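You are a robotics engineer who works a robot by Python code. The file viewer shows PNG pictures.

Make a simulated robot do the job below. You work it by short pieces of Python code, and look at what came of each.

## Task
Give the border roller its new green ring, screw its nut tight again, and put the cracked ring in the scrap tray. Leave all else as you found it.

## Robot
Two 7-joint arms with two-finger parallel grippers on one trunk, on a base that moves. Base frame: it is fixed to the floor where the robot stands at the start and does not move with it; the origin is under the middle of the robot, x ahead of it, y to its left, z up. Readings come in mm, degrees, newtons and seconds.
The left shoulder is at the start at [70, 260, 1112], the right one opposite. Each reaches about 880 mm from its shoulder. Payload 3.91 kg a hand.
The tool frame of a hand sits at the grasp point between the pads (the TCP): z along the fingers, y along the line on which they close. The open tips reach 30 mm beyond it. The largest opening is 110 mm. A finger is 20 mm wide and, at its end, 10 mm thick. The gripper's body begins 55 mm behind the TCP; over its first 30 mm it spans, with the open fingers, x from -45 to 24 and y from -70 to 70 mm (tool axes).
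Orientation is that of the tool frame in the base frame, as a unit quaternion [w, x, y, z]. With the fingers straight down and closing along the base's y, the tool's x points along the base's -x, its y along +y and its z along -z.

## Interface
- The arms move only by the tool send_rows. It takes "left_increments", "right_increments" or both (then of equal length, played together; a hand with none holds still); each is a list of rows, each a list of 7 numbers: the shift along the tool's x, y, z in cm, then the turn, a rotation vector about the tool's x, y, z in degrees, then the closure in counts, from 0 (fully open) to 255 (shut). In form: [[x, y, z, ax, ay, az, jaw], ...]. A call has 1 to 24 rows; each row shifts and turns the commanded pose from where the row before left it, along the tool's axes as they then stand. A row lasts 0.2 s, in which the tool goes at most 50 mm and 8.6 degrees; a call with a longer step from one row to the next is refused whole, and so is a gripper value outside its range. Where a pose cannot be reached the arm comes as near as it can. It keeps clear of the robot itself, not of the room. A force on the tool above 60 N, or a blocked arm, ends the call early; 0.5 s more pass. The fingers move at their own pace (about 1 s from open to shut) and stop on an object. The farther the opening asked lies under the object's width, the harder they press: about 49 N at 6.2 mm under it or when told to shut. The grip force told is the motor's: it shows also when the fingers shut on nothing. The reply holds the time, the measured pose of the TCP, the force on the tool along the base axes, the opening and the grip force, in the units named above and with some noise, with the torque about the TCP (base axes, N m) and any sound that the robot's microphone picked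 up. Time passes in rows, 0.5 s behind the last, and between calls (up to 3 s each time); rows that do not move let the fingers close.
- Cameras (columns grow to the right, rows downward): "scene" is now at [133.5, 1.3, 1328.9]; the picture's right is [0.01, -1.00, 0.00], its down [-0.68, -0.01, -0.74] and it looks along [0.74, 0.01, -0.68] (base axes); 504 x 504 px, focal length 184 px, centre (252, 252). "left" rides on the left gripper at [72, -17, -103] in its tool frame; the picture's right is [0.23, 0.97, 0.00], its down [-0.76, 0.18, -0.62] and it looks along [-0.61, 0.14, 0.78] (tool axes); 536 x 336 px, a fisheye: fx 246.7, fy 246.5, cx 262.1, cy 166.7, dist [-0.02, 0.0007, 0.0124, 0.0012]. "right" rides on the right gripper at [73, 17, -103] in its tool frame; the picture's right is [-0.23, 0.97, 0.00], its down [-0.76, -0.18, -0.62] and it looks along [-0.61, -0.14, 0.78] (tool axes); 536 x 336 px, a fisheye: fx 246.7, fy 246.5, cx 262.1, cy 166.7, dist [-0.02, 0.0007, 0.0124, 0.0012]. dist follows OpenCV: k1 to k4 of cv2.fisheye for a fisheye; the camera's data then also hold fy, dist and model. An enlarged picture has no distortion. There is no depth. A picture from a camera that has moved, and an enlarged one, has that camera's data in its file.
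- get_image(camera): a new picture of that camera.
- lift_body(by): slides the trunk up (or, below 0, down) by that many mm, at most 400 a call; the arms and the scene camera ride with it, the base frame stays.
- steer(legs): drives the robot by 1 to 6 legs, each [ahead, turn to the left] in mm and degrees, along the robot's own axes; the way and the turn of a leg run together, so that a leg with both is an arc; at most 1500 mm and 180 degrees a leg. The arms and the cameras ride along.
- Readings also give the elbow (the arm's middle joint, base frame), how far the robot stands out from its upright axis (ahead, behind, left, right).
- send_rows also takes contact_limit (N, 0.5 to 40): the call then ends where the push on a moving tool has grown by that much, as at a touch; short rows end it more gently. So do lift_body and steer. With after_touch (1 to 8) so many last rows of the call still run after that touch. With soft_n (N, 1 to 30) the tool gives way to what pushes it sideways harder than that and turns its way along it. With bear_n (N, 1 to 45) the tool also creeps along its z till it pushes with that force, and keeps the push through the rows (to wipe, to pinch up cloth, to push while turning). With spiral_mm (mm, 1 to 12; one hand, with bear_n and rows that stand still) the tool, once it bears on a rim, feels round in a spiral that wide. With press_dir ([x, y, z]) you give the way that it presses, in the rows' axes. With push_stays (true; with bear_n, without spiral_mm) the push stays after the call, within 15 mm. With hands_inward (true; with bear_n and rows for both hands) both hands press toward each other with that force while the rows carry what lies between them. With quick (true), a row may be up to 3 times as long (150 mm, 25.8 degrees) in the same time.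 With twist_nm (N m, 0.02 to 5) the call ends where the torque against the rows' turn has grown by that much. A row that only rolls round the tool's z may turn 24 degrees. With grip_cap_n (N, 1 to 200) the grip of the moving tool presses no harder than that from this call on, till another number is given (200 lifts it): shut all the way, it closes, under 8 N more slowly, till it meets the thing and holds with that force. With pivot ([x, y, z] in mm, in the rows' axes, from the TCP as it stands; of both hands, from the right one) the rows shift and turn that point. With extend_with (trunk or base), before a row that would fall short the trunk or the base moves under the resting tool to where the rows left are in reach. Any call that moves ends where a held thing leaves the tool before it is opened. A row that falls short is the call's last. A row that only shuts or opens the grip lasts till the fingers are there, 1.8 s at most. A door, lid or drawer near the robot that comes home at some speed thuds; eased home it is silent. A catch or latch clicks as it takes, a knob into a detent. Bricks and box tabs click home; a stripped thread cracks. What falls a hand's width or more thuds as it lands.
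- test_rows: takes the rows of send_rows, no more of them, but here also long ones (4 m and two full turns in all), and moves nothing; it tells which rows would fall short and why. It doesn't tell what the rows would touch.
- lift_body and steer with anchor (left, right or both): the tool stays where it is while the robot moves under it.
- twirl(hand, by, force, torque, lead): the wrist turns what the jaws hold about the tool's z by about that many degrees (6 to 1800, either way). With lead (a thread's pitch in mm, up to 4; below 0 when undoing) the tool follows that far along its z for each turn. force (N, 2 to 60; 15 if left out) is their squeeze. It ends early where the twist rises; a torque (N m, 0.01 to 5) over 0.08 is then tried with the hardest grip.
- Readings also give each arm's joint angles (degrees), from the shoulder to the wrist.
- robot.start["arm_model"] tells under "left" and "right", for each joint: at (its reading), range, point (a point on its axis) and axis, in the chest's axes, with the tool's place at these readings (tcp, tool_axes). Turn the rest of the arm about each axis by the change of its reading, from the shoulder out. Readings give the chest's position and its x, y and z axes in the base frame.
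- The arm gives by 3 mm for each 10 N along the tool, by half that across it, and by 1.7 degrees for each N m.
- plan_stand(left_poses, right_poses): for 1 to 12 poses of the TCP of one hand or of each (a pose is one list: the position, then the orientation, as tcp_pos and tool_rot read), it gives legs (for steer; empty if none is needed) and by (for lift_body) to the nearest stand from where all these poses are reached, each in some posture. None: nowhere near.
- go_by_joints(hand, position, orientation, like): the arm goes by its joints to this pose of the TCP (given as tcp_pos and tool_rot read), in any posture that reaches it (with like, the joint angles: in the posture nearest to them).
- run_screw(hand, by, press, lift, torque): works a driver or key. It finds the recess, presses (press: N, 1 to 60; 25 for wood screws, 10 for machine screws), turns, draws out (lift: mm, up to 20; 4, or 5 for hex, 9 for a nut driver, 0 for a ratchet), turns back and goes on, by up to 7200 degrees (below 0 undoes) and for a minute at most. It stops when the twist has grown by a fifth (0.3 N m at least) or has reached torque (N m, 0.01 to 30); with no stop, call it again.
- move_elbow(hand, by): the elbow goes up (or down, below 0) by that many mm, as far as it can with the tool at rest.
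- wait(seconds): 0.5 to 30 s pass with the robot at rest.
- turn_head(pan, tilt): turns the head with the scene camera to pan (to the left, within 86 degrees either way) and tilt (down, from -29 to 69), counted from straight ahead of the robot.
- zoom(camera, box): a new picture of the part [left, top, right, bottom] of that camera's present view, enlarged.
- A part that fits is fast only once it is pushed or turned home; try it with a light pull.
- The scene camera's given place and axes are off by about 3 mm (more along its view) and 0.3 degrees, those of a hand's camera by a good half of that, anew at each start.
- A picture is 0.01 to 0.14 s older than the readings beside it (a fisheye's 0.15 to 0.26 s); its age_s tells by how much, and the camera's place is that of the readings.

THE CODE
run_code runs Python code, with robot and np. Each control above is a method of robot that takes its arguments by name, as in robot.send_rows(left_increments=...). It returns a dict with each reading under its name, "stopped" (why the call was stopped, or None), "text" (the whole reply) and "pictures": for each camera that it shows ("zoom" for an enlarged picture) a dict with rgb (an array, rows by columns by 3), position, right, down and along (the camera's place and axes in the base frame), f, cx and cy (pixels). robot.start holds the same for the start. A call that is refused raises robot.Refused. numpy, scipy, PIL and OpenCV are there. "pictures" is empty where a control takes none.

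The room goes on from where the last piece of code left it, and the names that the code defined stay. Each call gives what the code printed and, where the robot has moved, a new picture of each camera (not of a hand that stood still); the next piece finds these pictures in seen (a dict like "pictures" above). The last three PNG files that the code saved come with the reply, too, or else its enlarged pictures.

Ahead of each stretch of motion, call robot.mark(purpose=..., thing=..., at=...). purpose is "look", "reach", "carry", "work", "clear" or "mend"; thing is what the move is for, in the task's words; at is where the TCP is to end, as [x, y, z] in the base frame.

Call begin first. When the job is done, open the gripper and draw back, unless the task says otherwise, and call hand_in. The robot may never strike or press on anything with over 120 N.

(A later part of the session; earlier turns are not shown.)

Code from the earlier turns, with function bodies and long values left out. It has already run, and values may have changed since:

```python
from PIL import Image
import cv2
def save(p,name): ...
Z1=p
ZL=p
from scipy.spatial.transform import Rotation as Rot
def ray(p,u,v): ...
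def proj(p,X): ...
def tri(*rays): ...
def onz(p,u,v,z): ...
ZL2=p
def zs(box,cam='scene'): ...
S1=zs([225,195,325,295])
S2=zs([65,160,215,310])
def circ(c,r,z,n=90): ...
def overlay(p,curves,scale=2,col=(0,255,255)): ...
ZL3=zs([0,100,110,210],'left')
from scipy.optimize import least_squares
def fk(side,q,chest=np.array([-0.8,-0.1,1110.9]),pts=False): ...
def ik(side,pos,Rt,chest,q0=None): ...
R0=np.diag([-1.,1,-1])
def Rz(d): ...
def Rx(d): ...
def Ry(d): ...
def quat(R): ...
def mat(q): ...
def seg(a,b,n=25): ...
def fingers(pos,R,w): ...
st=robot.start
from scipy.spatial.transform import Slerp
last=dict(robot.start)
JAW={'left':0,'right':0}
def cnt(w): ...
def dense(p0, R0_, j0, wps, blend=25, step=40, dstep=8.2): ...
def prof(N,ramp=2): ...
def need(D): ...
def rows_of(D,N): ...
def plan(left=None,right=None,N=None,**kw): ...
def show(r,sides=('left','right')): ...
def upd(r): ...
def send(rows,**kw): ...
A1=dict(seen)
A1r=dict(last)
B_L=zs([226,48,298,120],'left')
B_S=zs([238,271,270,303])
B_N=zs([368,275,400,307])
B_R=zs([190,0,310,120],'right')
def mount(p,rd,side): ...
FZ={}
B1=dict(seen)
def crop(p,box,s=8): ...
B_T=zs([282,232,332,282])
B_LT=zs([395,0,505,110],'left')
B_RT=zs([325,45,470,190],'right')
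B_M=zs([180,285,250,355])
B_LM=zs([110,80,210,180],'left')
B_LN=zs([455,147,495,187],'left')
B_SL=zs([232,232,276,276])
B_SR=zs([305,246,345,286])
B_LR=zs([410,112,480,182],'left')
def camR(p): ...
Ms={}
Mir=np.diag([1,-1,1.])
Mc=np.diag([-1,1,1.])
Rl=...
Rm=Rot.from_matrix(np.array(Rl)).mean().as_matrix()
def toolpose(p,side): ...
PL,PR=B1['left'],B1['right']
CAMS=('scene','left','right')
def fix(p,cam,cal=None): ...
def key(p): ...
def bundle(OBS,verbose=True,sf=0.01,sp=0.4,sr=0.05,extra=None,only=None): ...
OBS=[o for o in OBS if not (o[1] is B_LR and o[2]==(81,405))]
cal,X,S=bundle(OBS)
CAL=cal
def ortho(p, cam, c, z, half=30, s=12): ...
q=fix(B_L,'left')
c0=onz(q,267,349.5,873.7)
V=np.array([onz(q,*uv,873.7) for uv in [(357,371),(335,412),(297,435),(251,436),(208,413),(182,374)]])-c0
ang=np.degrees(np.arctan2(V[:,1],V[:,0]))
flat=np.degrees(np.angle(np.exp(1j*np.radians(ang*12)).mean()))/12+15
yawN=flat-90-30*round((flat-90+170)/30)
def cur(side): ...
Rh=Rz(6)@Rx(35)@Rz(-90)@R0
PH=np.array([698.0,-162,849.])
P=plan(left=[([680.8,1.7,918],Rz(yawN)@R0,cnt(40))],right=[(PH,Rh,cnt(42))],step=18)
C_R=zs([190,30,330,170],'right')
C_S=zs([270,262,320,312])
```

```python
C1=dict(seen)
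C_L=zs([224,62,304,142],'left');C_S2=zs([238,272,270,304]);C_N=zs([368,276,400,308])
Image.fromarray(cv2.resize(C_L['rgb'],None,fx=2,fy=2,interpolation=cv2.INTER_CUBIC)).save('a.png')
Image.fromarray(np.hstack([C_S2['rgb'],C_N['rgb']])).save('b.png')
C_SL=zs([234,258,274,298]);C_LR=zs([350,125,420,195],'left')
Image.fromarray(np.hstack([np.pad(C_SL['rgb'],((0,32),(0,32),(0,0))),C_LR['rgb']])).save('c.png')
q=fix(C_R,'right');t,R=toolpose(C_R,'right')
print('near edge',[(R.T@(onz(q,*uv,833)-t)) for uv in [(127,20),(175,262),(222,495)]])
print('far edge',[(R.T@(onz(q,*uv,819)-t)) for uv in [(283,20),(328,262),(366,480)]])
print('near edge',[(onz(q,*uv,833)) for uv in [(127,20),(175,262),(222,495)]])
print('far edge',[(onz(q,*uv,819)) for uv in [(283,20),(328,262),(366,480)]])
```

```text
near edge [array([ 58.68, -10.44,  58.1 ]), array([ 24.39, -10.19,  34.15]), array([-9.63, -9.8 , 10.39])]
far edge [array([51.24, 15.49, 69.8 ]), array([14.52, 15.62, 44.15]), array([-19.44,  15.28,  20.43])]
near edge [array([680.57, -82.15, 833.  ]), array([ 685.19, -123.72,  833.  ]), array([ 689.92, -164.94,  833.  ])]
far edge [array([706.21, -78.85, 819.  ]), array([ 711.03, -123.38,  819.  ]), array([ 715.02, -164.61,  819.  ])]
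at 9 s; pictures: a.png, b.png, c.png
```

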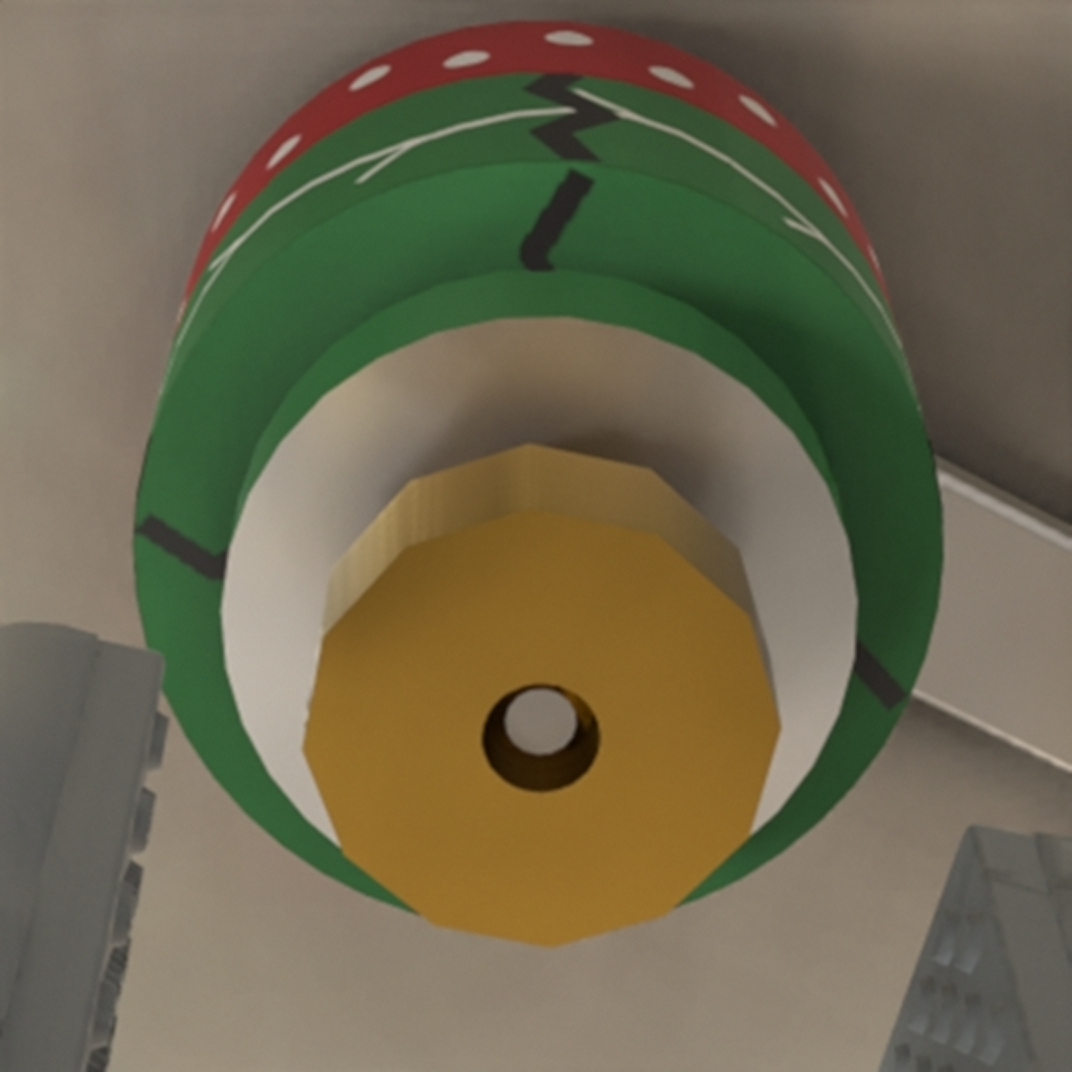

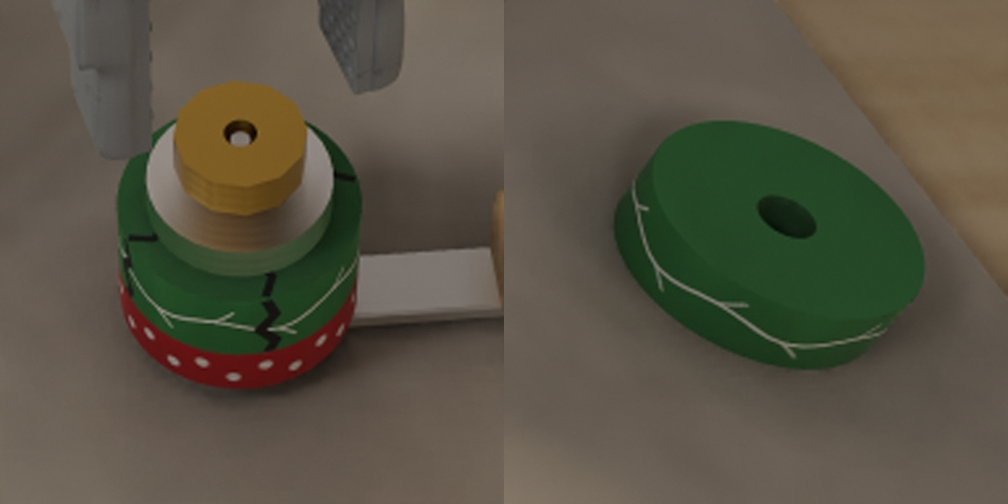

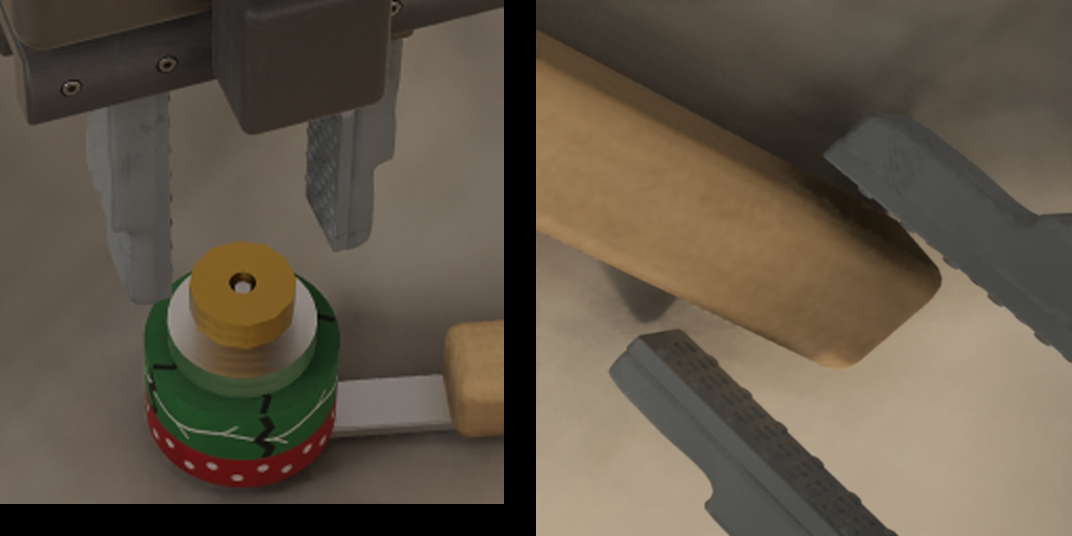

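```python
import inspect
CLp,CRp=C1['left'],C1['right']
OBS+=[('left',C_L,(270.8,369),'nut'),('scene',C_S2,(240.5,133.5),'nut'),('scene',C_N,(283,217),'new'),
('left',C_L,(82.5,327),('f','left',CLp,1,-1,40.0)),('left',C_L,(485,411.5),('f','left',CLp,1,1,40.0)),
('scene',C_S2,(358,94),('f','left',CLp,-1,1,40.0)),('scene',C_S2,(318,27),('f','left',CLp,1,1,40.0)),
('left',C_LR,(287,155),('f','right',CRp,1,1,42.0)),('left',C_LR,(103,335),('f','right',CRp,1,-1,42.0)),('left',C_LR,(145,329),('f','right',CRp,-1,-1,42.0)),
('right',C_R,(135,361),('f','right',CRp,1,-1,42.0)),('right',C_R,(169,445),('f','right',CRp,-1,-1,42.0)),('right',C_R,(372,310),('f','right',CRp,1,1,42.0)),
('left',C_L,(270.3,360.5),'stud'),('scene',C_S2,(240.5,139.5),'stud')]
LOOSE={key(B1[c]) for c in CAMS}
def bundle(OBS,verbose=True,sf=0.01,sp=0.4,sr=0.05,extra=None,only=None):
    names=sorted({o[3] for o in OBS if isinstance(o[3],str)})
    keys=sorted({key(o[1]) for o in OBS}|{key(o[3][2]) for o in OBS if not isinstance(o[3],str)})
    X0=[tri(*[ray(o[1],*o[2]) for o in OBS if isinstance(o[3],str) and o[3]==n])[0] for n in names]
    n0=24;n1=n0+3*len(names)
    def un(x): return {c:x[7*i:7*i+7] for i,c in enumerate(CAMS)},x[21:24],dict(zip(names,x[n0:n1].reshape(-1,3))),dict(zip(keys,x[n1:].reshape(-1,6)))
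    pre=[(cam,key(p),p['position'],camR(p),np.array([(uv[0]-p['cx'])/p['f'],(uv[1]-p['cy'])/p['f']]),pt,None if isinstance(pt,str) else (key(pt[2]),pt[2]['position'],camR(pt[2]))) for cam,p,uv,pt in OBS]
    def res(x,rep=False):
        cal,(a,b,c),X,S=un(x);out=[]
        RS=dict(zip(keys,Rot.from_rotvec(x[n1:].reshape(-1,6)[:,3:],degrees=True).as_matrix()))
        RC={k:Rot.from_rotvec(v[3:6],degrees=True).as_matrix() for k,v in cal.items()}
        for cam,k,pos,R,xy,pt,h in pre:
            R=RS[k]@R;o=pos+S[k][:3]+R@cal[cam][:3];d=R@RC[cam]@np.array([*(xy/(1+cal[cam][6]/100)),1]);d/=np.linalg.norm(d)
            if h is None: W=X[pt];sg=0.25 if pt.startswith(('nut','new','stud','p_')) else 1.0
            else:
                t,Rm_=Ms[pt[1]];Rt=RS[h[0]]@h[2]@Rm_.T;W=h[1]+S[h[0]][:3]+Rt@(np.array([pt[3]*a,pt[4]*(pt[5]/2+b),c])-t);sg=0.2 if cam==pt[1] else 0.5
            e=(W-o)-d*((W-o)@d);out+=list(e/sg)
            if rep and np.linalg.norm(e)>1.5*sg: print('   big',cam,pt if h is None else pt[3:],e)
        for cam in cal:
            k=1 if cam=='scene' else .6
            out+=list(cal[cam]/np.r_[k*np.array([3,3,8,.3,.3,.3]),sf])
        out+=[(a-10)/1,(b-1)/1,(c-30)/.5]
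        for k,v in S.items(): out+=list(v/([4,1,3,.1,.3,.1] if k in LOOSE else [sp,sp,sp,sr,sr,sr]))
        if extra: out+=extra(X)
        return np.array(out)
    s=least_squares(res,np.r_[np.zeros(21),10,.5,30,np.ravel(X0),np.zeros(6*len(keys))])
    cal,abc,X,S=un(s.x);sd=np.sqrt(np.diag(np.linalg.inv(s.jac.T@s.jac)))
    if verbose:
        res(s.x,True);print('cost',s.cost,cal,abc)
        for i,n in enumerate(names):
            if only is None or n.startswith(only): print(n,X[n],sd[n0+3*i:n0+3+3*i])
    return cal,X,S
cal,X,S=bundle(OBS); 
for k,v in S.items(): print(k[:3],v)
cal2,X2,_=bundle(OBS,sf=1,only='n')
CAL=cal
c=X['nut'];z=c[2]
cv=[circ(c,13.5,z),circ(c,3.3,z,30),circ(c,13.5,z-10),circ(c,19,z-14),circ(c,19,z-22),circ(c,25,z-22),circ(c,25,z-40),circ(c,25,z-52)]
Image.fromarray(overlay(fix(C_L,'left'),cv)).save('a.png');Image.fromarray(overlay(fix(C_S2,'scene'),cv)).save('b.png')
```

```text
big scene tBL [-0.26 -1.53  0.03]
   big scene (-1, 1, 58.7) [0.54 0.83 0.13]
   big scene (1, 1, 40.0) [ 0.26 -1.07  0.26]
   big right (-1, -1, 42.0) [-0.26 -0.43  0.05]
cost 34.41353143245573 {'scene': array([ 1.45,  0.74,  4.6 ,  0.14,  0.05, -0.15, -0.  ]), 'left': array([-0.4 , -0.22, -5.75, -0.02, -0.14,  0.25, -0.  ]), 'right': array([ 1.81,  1.85, -0.66, -0.03,  0.04, -0.06, -0.  ])} [ 9.66  0.88 30.17]
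matFL [581.44  65.5  809.52] [1.07 0.79 1.64]
new [ 686.2  -432.94  829.57] [0.88 1.76 1.3 ]
nut [684.52   0.95 869.36] [0.36 0.37 0.69]
sheet [565.77 166.41 805.46] [0.8  0.74 1.31]
stud [684.55   0.95 867.35] [0.38 0.39 0.73]
tBL [ 886.27 -140.49  842.14] [1.21 0.87 1.28]
tBR [ 899.44 -266.21  839.24] [1.43 1.29 1.4 ]
tFL [ 782.7  -148.87  840.5 ] [0.88 0.82 1.15]
tFR [ 792.14 -272.61  841.59] [1.26 1.37 1.5 ]
(np.float64(133.5), np.float64(1.3), np.float64(1328.9)) [-0.04  0.13  0.05  0.01 -0.    0.01]
(np.float64(311.4), np.float64(1.6), np.float64(1328.8)) [ 0.39 -0.07  0.04 -0.01  0.03 -0.01]
(np.float64(314.4), np.float64(1.4), np.float64(1328.4)) [ 0.04 -0.15 -0.06 -0.01 -0.   -0.  ]
(np.float64(485.8), np.float64(283.4), np.float64(1089.9)) [-0.19 -0.29  0.07 -0.02  0.01 -0.03]
(np.float64(717.4), np.float64(-159.4), np.float64(972.5)) [ 0.18  0.31 -0.37  0.01 -0.01 -0.  ]
(np.float64(724.1), np.float64(-219.2), np.float64(1057.0)) [ 3.55 -0.48 -4.71  0.   -0.04  0.01]
(np.float64(745.3), np.float64(42.5), np.float64(1017.4)) [-0.07  0.05  0.46 -0.02  0.01 -0.01]
(np.float64(758.2), np.float64(26.5), np.float64(1090.7)) [ 4.43  0.19 -3.65 -0.02 -0.22 -0.02]
   big scene tBL [-0.27 -1.54  0.02]
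   big scene (-1, 1, 58.7) [0.52 0.87 0.08]
   big scene (1, 1, 40.0) [ 0.24 -1.04  0.25]
   big right (-1, -1, 42.0) [-0.25 -0.42  0.05]
cost 33.69920447385941 {'scene': array([ 1.34,  0.42,  5.71,  0.1 ,  0.06, -0.2 , -0.28]), 'left': array([-0.44, -0.19, -4.81, -0.01, -0.13,  0.26, -0.5 ]), 'right': array([ 1.82,  1.84, -0.15, -0.03,  0.04, -0.06, -0.27])} [ 9.65  0.84 30.13]
new [ 686.34 -433.41  829.92] [0.89 1.81 1.34]
nut [684.43   0.92 869.37] [0.37 0.37 0.69]
at 9 s; pictures: a.png, b.png
```

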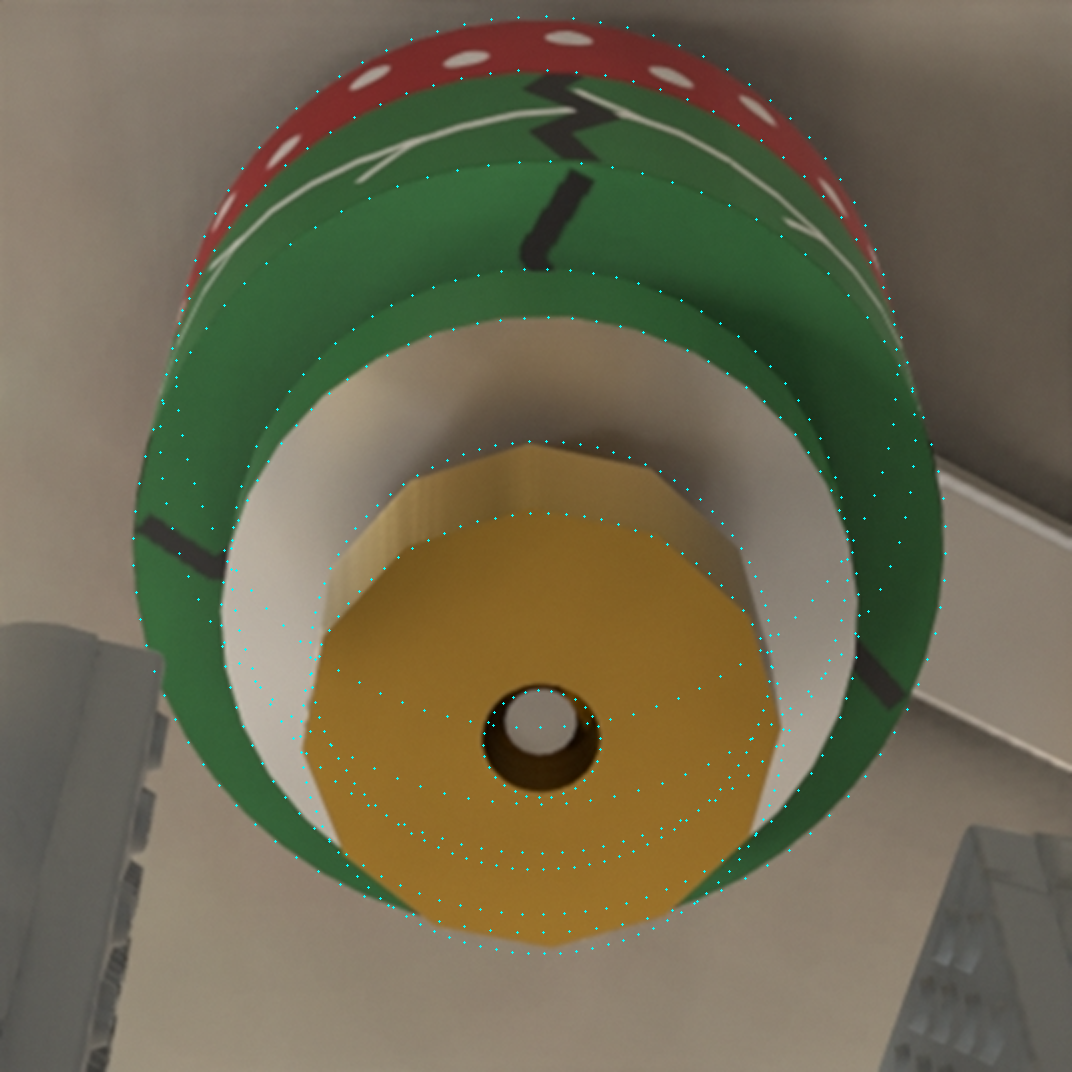

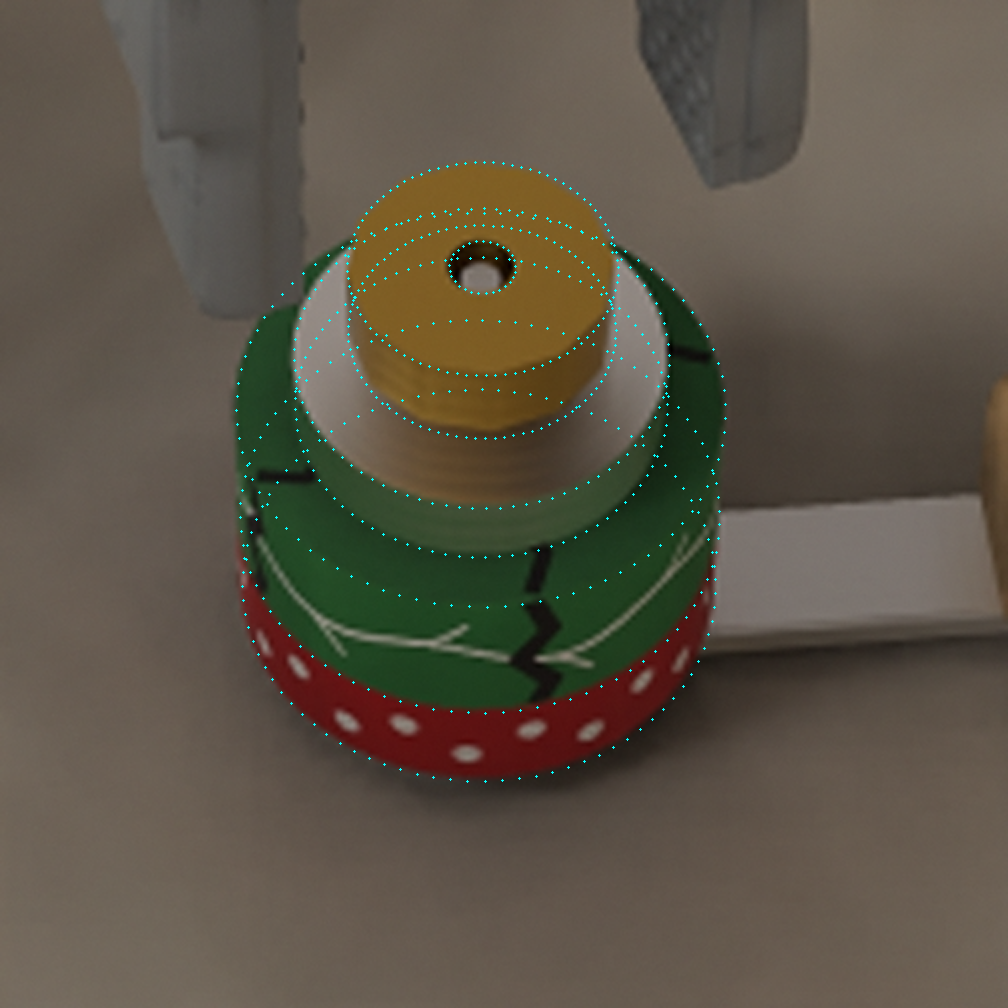

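```python
q=fix(C_R,'right');t,R=toolpose(C_R,'right')
a=np.array([(R.T@(onz(q,*uv,830)-t)) for uv in [(127,20),(175,262),(222,495)]]);b=np.array([(R.T@(onz(q,*uv,816)-t)) for uv in [(283,20),(328,262),(366,480)]])
dy=(a[:,1].mean()+b[:,1].mean())/2;print(a[:,1],b[:,1],dy)
d=(np.array([0,dy,0])+R.T@np.array([0,0,-1.]))/10
robot.mark(purpose='reach',thing="the border roller's handle",at=(t+R@d*10).tolist())
rows=[[*map(float,d),0,0,0,round(cnt(36))],[0,0,0,0,0,0,255]]
r=send({'right_increments':rows},grip_cap_n=45)
print(cur('right')[0])
D_L=zs([224,62,304,142],'left');Image.fromarray(overlay(fix(D_L,'left'),cv)).save('a.png')
```

```text
[-10.96 -10.71 -10.32] [15.31 15.45 15.11] 2.3129872353969434
t 10.2 stopped: None
  right [ 701.1 -162.8  846.1] z [-0.064, 0.568, -0.82] yaw -83.9 F [-0.1 -0.1  1.3] T [ 0.07 -0.03  0.03] w 25.1 gf 48.9 q [  96.   40. -110.  102.  -44.   20. -119.]
  | right joints allow a turn about the tool's z of: [300.0, -60.0]
  | robot x, y, heading: [177.9, -1.7, 0.2]
  | chest position: [182.0, 0.0, 1110.6]
[ 701.22 -161.51  846.13]
at 10 s; pictures: scene, right, a.png
```

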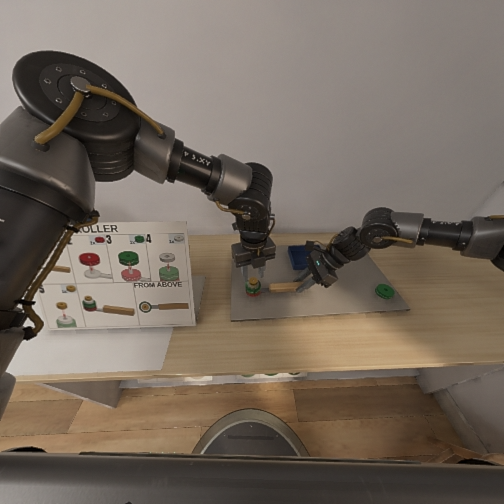

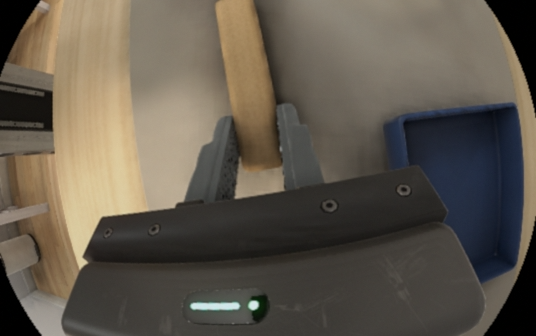

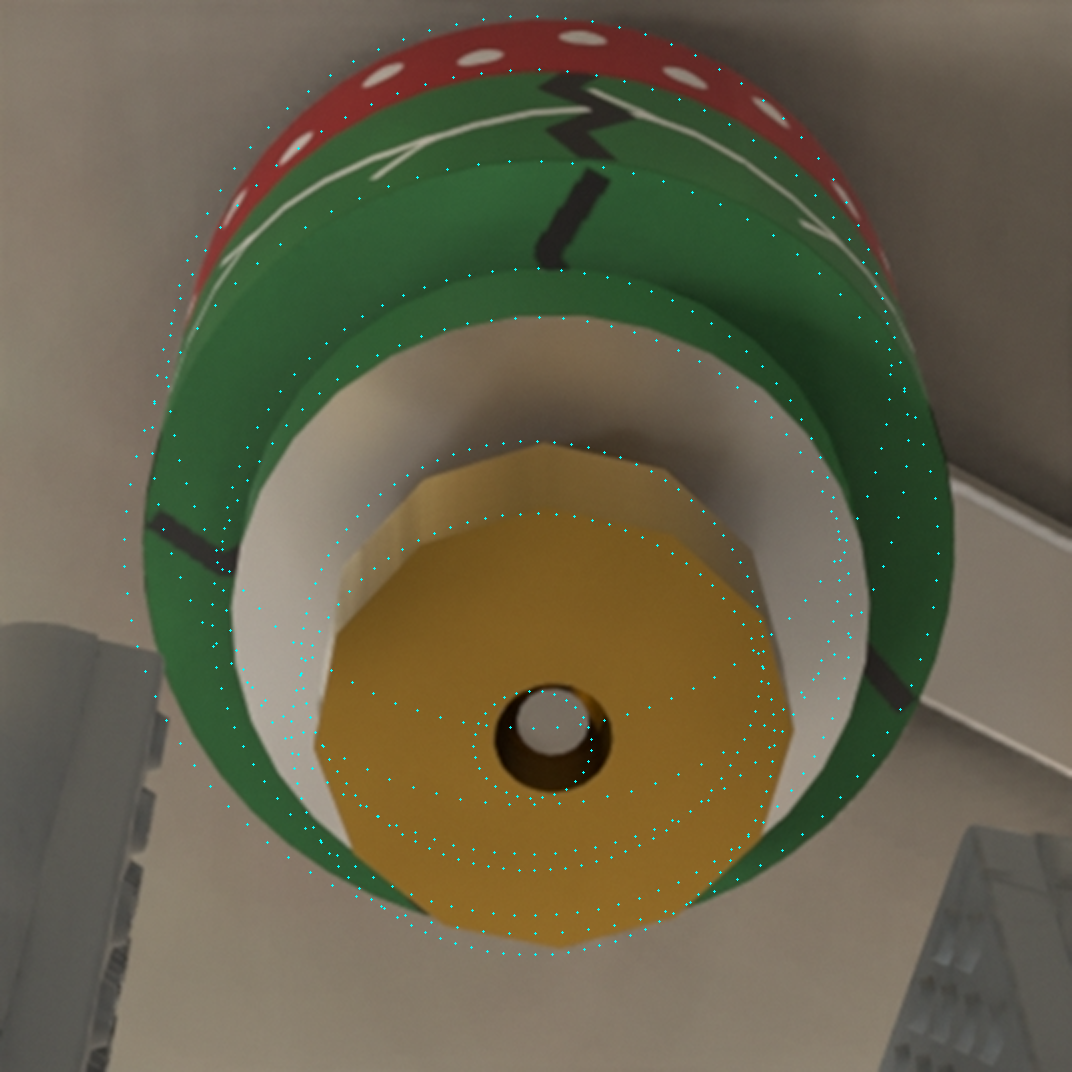

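```python
NUT=onz(fix(D_L,'left'),276.5,368.7,869.6);print(NUT,cur('left')[0])
tgt=np.r_[NUT[:2],888.0]
robot.mark(purpose='reach',thing="the nut",at=tgt.tolist())
r=send(plan(left=[(tgt,Rz(-160)@R0,cnt(35))],step=12))
print(cur('left')[0])
E_L=zs([215,55,325,165],'left');E_S=zs([236,268,272,304])
t,R=toolpose(E_L,'left')
Image.fromarray(overlay(fix(E_L,'left'),[circ(t,13.4,869.6),circ(t,3.25,869.6,30),circ(t,19,855.5)])).save('a.png');save(E_S,'b.png')
```

```text
[685.64   0.32 869.6 ] [683.35   0.22 914.81]
t 11.7 stopped: None
  left [684.9   1.6 889.3] z [-0.002, -0.0, -1.0] yaw -160.0 F [ 0.2 -0.1 -0.6] T [0.03 0.02 0.02] w 35.2 gf 0.1 q [ 117.   -6. -125.   93.  -51.   26.   29.]
  | left joints allow a turn about the tool's z of: [210.0, -150.0]
  | robot x, y, heading: [177.9, -1.7, 0.2]
  | chest position: [182.0, 0.2, 1110.6]
[685.15   1.25 888.6 ]
at 12 s; pictures: scene, left, a.png, b.png
```

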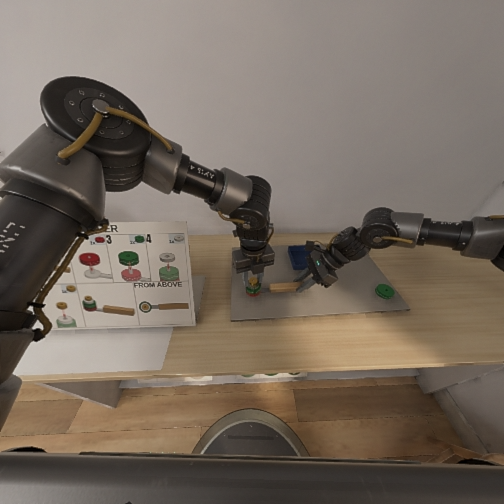

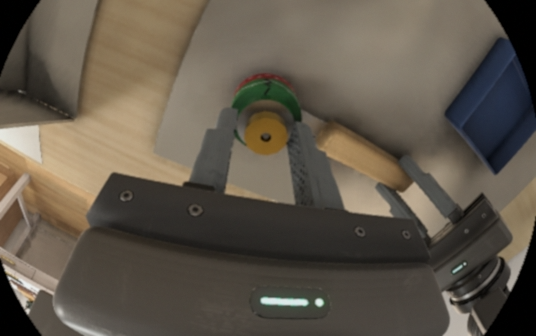

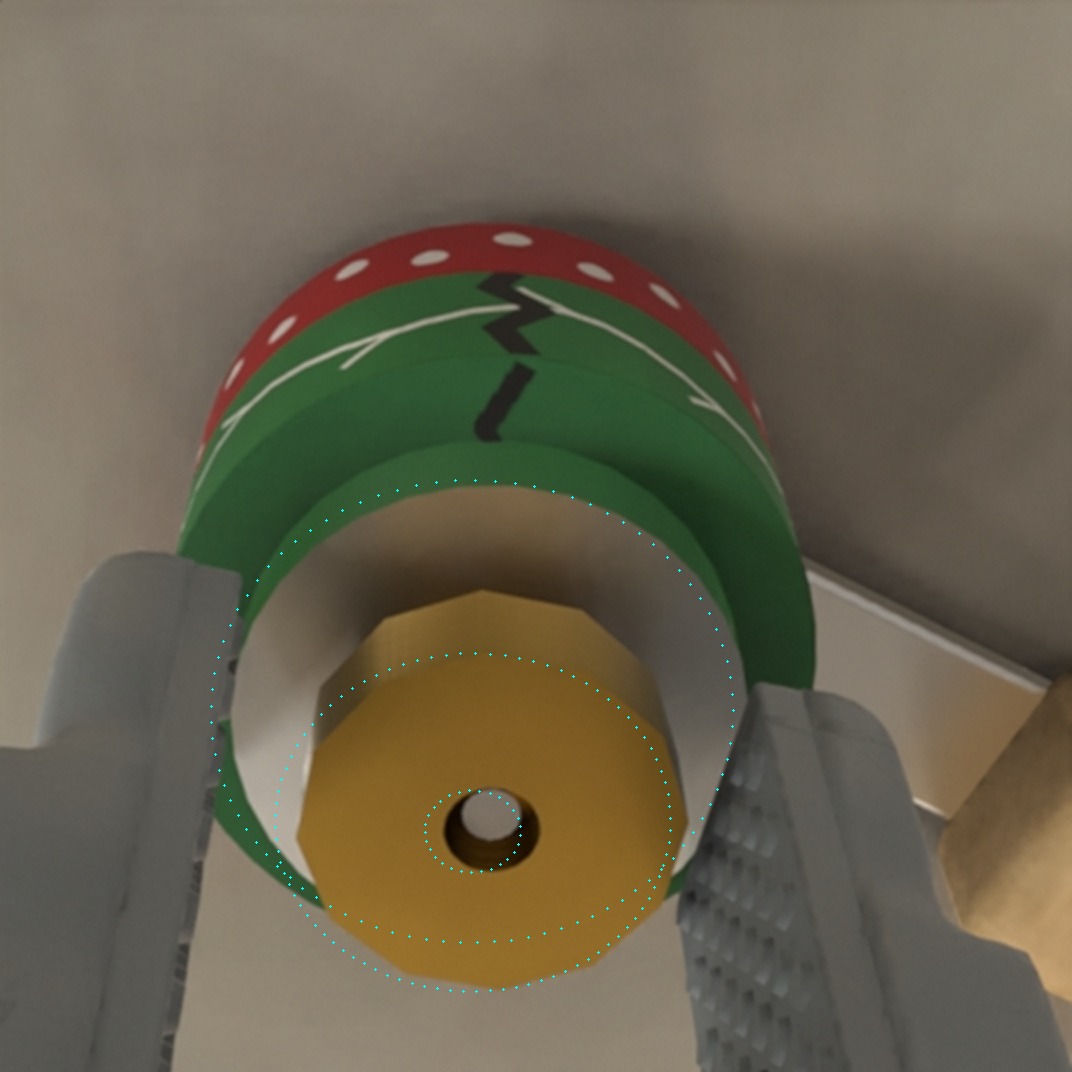

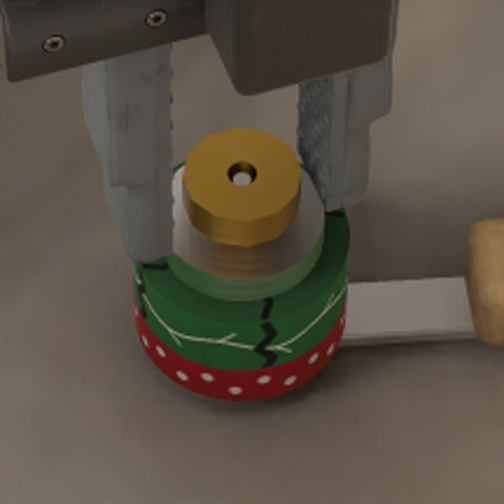

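```python
n=onz(fix(E_L,'left'),246,414.5,869.6);t,R=toolpose(E_L,'left');d=R.T@(n-t);print(n,d)
robot.mark(purpose='work',thing="the nut",at=[n[0],n[1],890])
r=send({'left_increments':[[float(d[0]/10),float(d[1]/10),0.05,0,0,0,round(cnt(23))]]})
r=upd(robot.twirl(hand='left',by=-540,force=25,torque=1.5,lead=-1.0));show(r)
F_L=zs([215,55,325,165],'left');F_S=zs([236,268,272,304])
t,R=toolpose(F_L,'left')
Image.fromarray(overlay(fix(F_L,'left'),[circ(t,19,855.5)])).save('a.png');save(F_S,'b.png')
```

```text
[686.12   0.12 869.6 ] [ 0.54  1.26 18.76]
t 12.6 stopped: None
  left [687.5  -0.5 889.8] z [0.004, 0.001, -1.0] yaw -160.0 F [-0.5  0.   0.5] T [0.01 0.04 0.  ] w 25.4 gf 17.9 q [ 117.   -6. -125.   93.  -51.   25.   29.]
  | left joints allow a turn about the tool's z of: [210.0, -150.0]
  | robot x, y, heading: [177.9, -1.7, 0.2]
  | chest position: [182.0, 0.2, 1110.6]
t 39.9 stopped: None
  left [684.9  -0.7 891.7] z [0.002, -0.002, -1.0] yaw -160.3 F [ 0.1 -0.2  0.5] T [-0.02 -0.04  0.  ] w 40.5 gf 0.1 q [ 109.   -2. -110.   90.  -69.   19.   22.]
  right [ 701.3 -162.6  846.2] z [-0.064, 0.564, -0.823] yaw -84.0 F [-0.1  1.   3.5] T [-0.34 -0.07  0.01] w 25.1 gf 49.2 q [  96.   40. -110.  102.  -44.   20. -119.]
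  | left_mean force: [0.44, 0.27, -0.91]
  | right_mean force: [-0.54, 0.55, 3.33]
  | robot x, y, heading: [177.9, -1.7, 0.2]
  | chest position: [180.3, 0.2, 1110.0]
  | fingers rolled: -540.0
  | strokes: 5
at 40 s; pictures: scene, left, a.png, b.png
```

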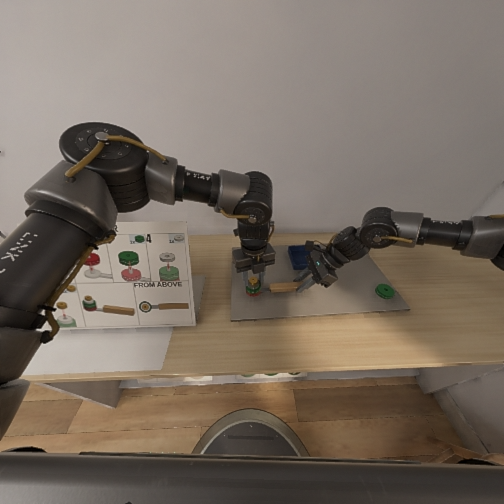

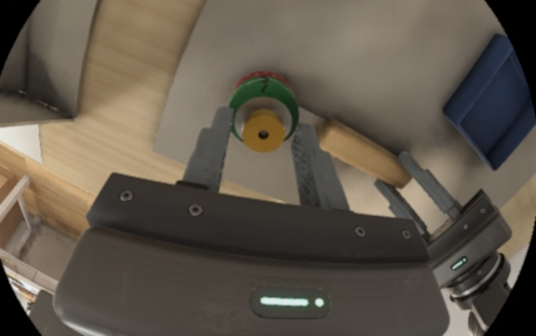

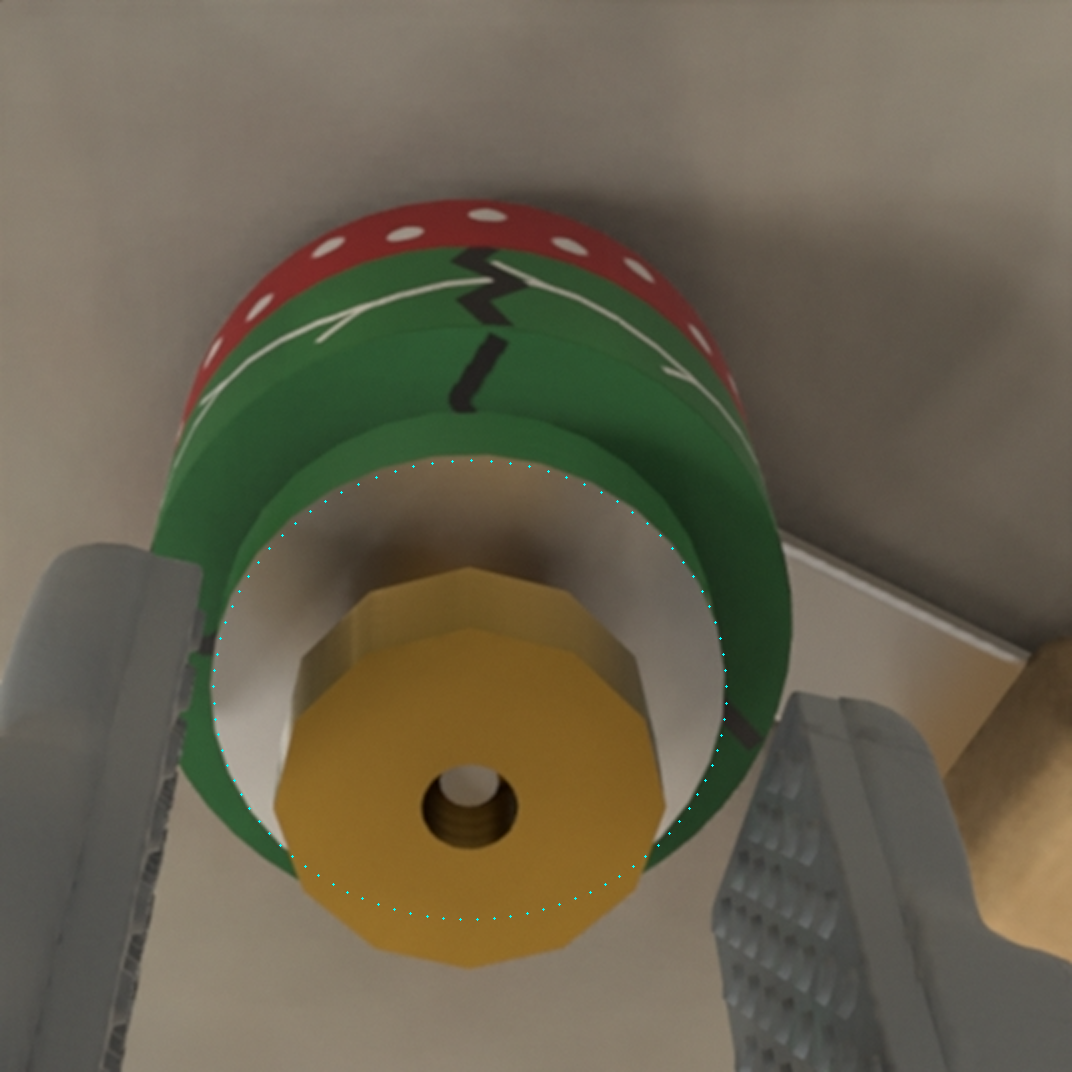

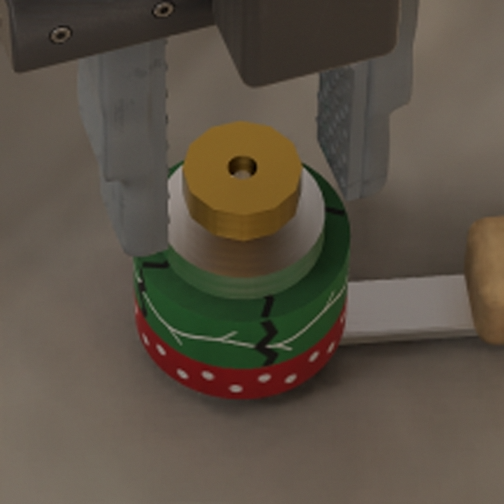

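```python
robot.mark(purpose='work',thing="the nut",at=[685.5,0,897])
r=upd(robot.twirl(hand='left',by=-1800,force=20,lead=-1.0));show(r)
F_L=zs([215,55,325,165],'left');F_S=zs([236,268,272,304])
t,R=toolpose(F_L,'left')
Image.fromarray(overlay(fix(F_L,'left'),[circ(t,19,855.5)])).save('a.png');save(F_S,'b.png')
```

```text
t 92.9 stopped: it has come off its thread and is still held
  left [684.1   0.4 899.2] z [-0.008, 0.0, -1.0] yaw -30.1 F [ 0.1 -0.1  0.3] T [-0.02  0.    0.05] w 25.7 gf 17.9 q [ 104.   -1. -102.   88.  -79.   15.  148.]
  right [ 701.9 -164.   844.4] z [-0.066, 0.573, -0.817] yaw -83.9 F [-0.2  0.5  0.2] T [-0.26 -0.07  0.02] w 25.1 gf 48.6 q [  96.   41. -109.  102.  -44.   21. -119.]
  | robot x, y, heading: [177.9, -1.7, 0.2]
  | chest position: [180.6, -0.0, 1110.0]
  | fingers rolled: -1030.0
  | strokes: 7
  | stopped: it has come off its thread and is still held
at 93 s; pictures: scene, left, a.png, b.png
```

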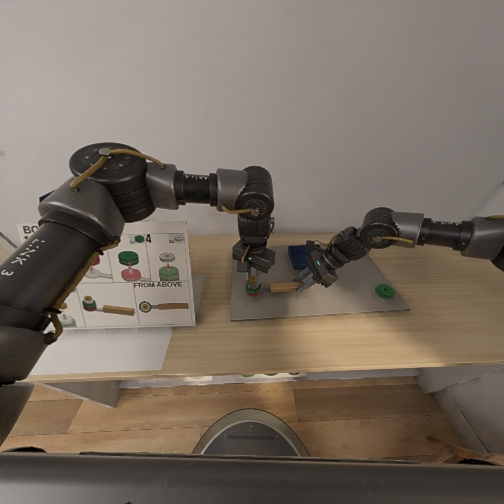

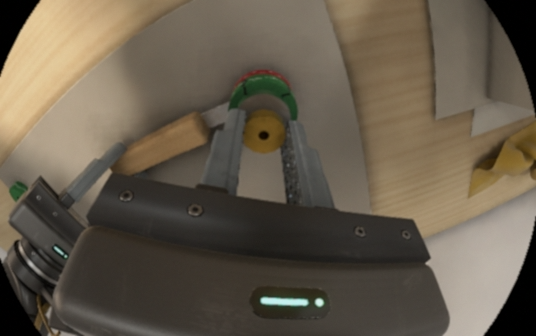

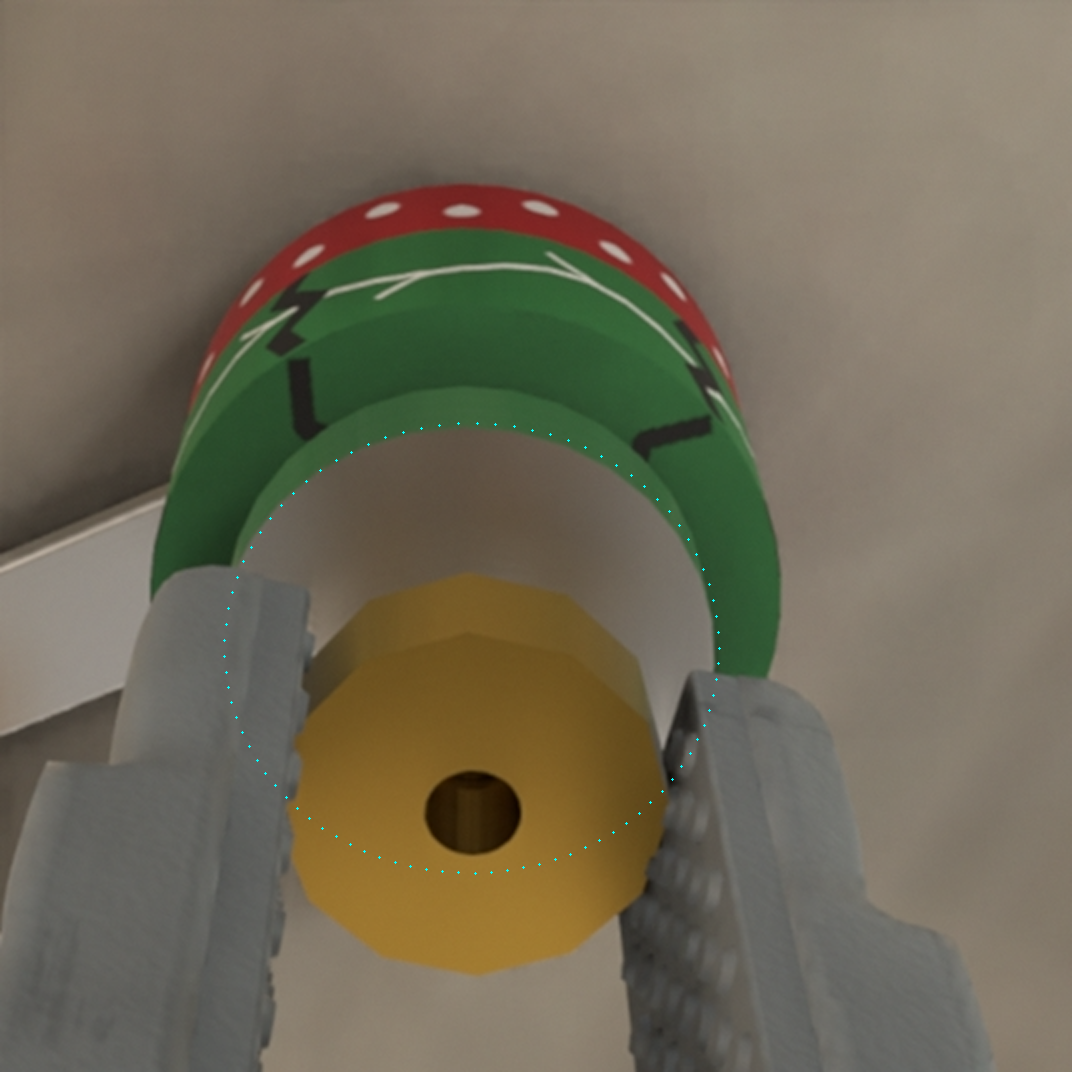

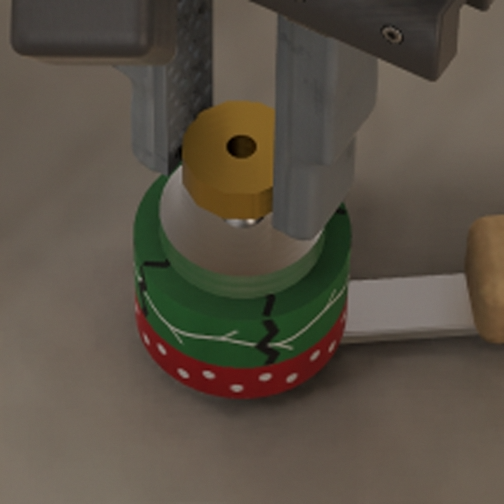

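```python
NUTPIC=F_L
PARK=np.array([525,165,960.])
robot.mark(purpose='carry',thing="the nut",at=PARK.tolist())
JAW['left']=round(cnt(22))
r=send({'left_increments':[[0,0,-0.4,0,0,0,JAW['left']]]*3},contact_limit=4)
if r['stopped'] is None:
    t,R=cur('left')
    P=plan(left=[(t+[0,0,25],None,None),(PARK,Rz(-135)@R0,None)],step=25)
    tr=robot.test_rows(**P)['text'];print(len(P['left_increments']),tr)
    if tr.startswith('every'): r=send(P)
show(r,['right'])
G_S=zs([238,272,270,304]);save(G_S,'a.png')
u,v=proj(fix(robot.get_image(camera='left')['pictures']['left'],'left'),[685.5,0,845])[0];print(u,v)
G_L=zs([u-40,v-40,u+40,v+40],'left');save(G_L,'b.png')
```

```text
t 94.0 stopped: None
  left [685.1  -0.2 910.8] z [-0.006, -0.0, -1.0] yaw -30.1 F [ 0.1 -0.3 -1.6] T [ 0.   -0.01  0.  ] w 25.3 gf 28.2 q [ 109.   -1. -106.   89.  -74.   20.  150.]
  | left joints allow a turn about the tool's z of: [340.0, -20.0]
  | robot x, y, heading: [177.9, -1.7, 0.2]
  | chest position: [180.4, -0.0, 1109.5]
16 every row is in reach
t 97.6 stopped: None
  left [523.1 163.3 962.8] z [0.003, -0.001, -1.0] yaw -135.0 F [-0.3  0.5  0. ] T [0.03 0.01 0.02] w 25.3 gf 28.1 q [ 125.   24. -104.  143.  -65.   19.   74.]
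  | left joints allow a turn about the tool's z of: [240.0, -100.0]
  | robot x, y, heading: [177.9, -1.7, 0.2]
  | chest position: [180.6, 0.1, 1109.8]
t 97.6 stopped: None
  right [ 701.9 -164.   844.4] z [-0.068, 0.571, -0.818] yaw -83.8 F [-0.6 -0.3 -0.3] T [-0.26 -0.07  0.02] w 25.1 gf 49.2 q [  96.   41. -109.  102.  -44.   21. -119.]
  | left joints allow a turn about the tool's z of: [240.0, -100.0]
  | robot x, y, heading: [177.9, -1.7, 0.2]
  | chest position: [180.6, 0.1, 1109.8]
436.4284468987279 137.21839491060675
at 98 s; pictures: scene, left, a.png, b.png
```

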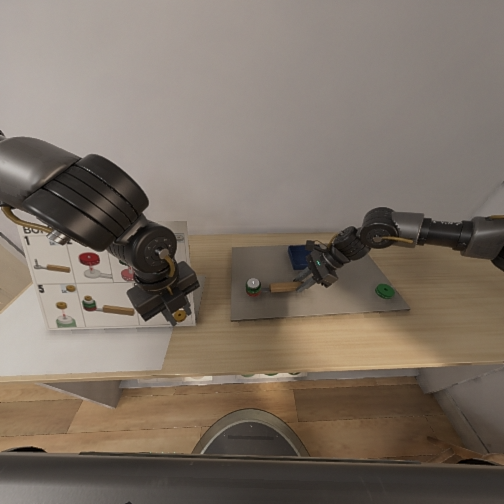

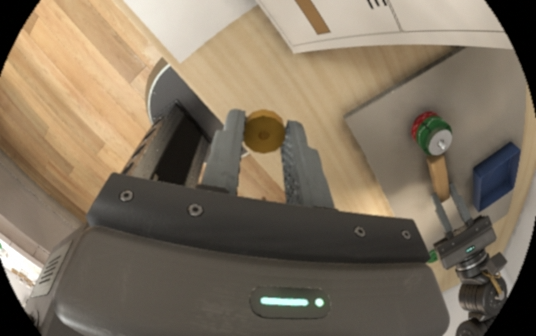

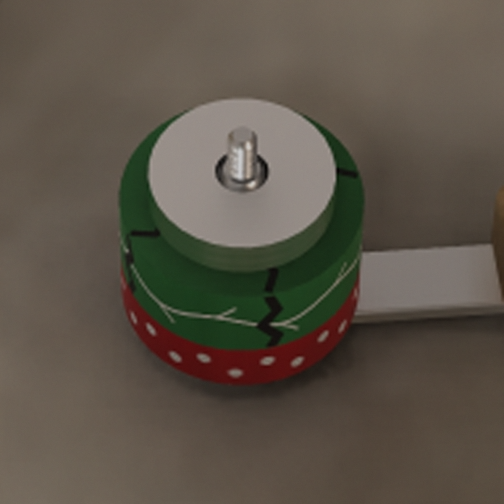

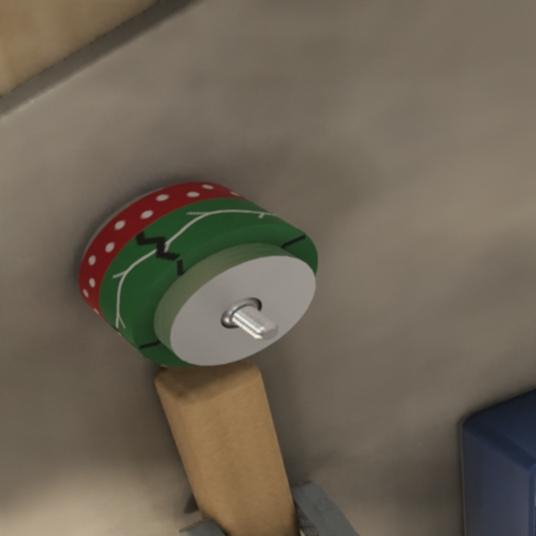

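```python
HANDLE_POSE=cur('right')
RW=Rz(-90)@R0
tgt=np.array([685.7,0,915.])
robot.mark(purpose='reach',thing="the washer on the roller",at=[685.7,0,879])
t,R=cur('right');JAW['right']=round(cnt(42))
P=plan(right=[(t+[0,0,65],None,cnt(50)),(tgt,RW,cnt(50))],step=25,blend=35)
P['right_increments']=[[0,0,0,0,0,0,JAW['right']]]+P['right_increments']
tr=robot.test_rows(**P)['text'];print(len(P['right_increments']),tr)
if tr.startswith('every'): r=send(P)
def zat(cam,X,h):
    u,v=proj(fix(robot.get_image(camera=cam)['pictures'][cam],cam),X)[0]
    return zs([float(u-h),float(v-h),float(u+h),float(v+h)],cam)
H_R=zat('right',[685.7,0,850],45);H_S=zat('scene',[685.7,0,860],18)
c=[685.7,0]
cv=[circ(c,19,855.5),circ(c,25,847.5),circ(c,25,829.5),circ(c,2,867.5,20)]
Image.fromarray(overlay(fix(H_R,'right'),cv)).save('a.png');Image.fromarray(overlay(fix(H_S,'scene'),cv)).save('b.png')
```

```text
12 every row is in reach
t 100.8 stopped: None
  right [685.4  -0.4 917.3] z [-0.007, 0.007, -1.0] yaw -90.2 F [-0.2  0.   0.4] T [-0.01  0.01  0.02] w 51.1 gf 0.1 q [ 112.   -1. -110.   90.  -69.   22.  -88.]
  | right joints allow a turn about the tool's z of: [260.0, -90.0]
  | robot x, y, heading: [177.9, -1.7, 0.2]
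  | chest position: [180.6, -0.2, 1109.8]
at 101 s; pictures: scene, right, a.png, b.png
```

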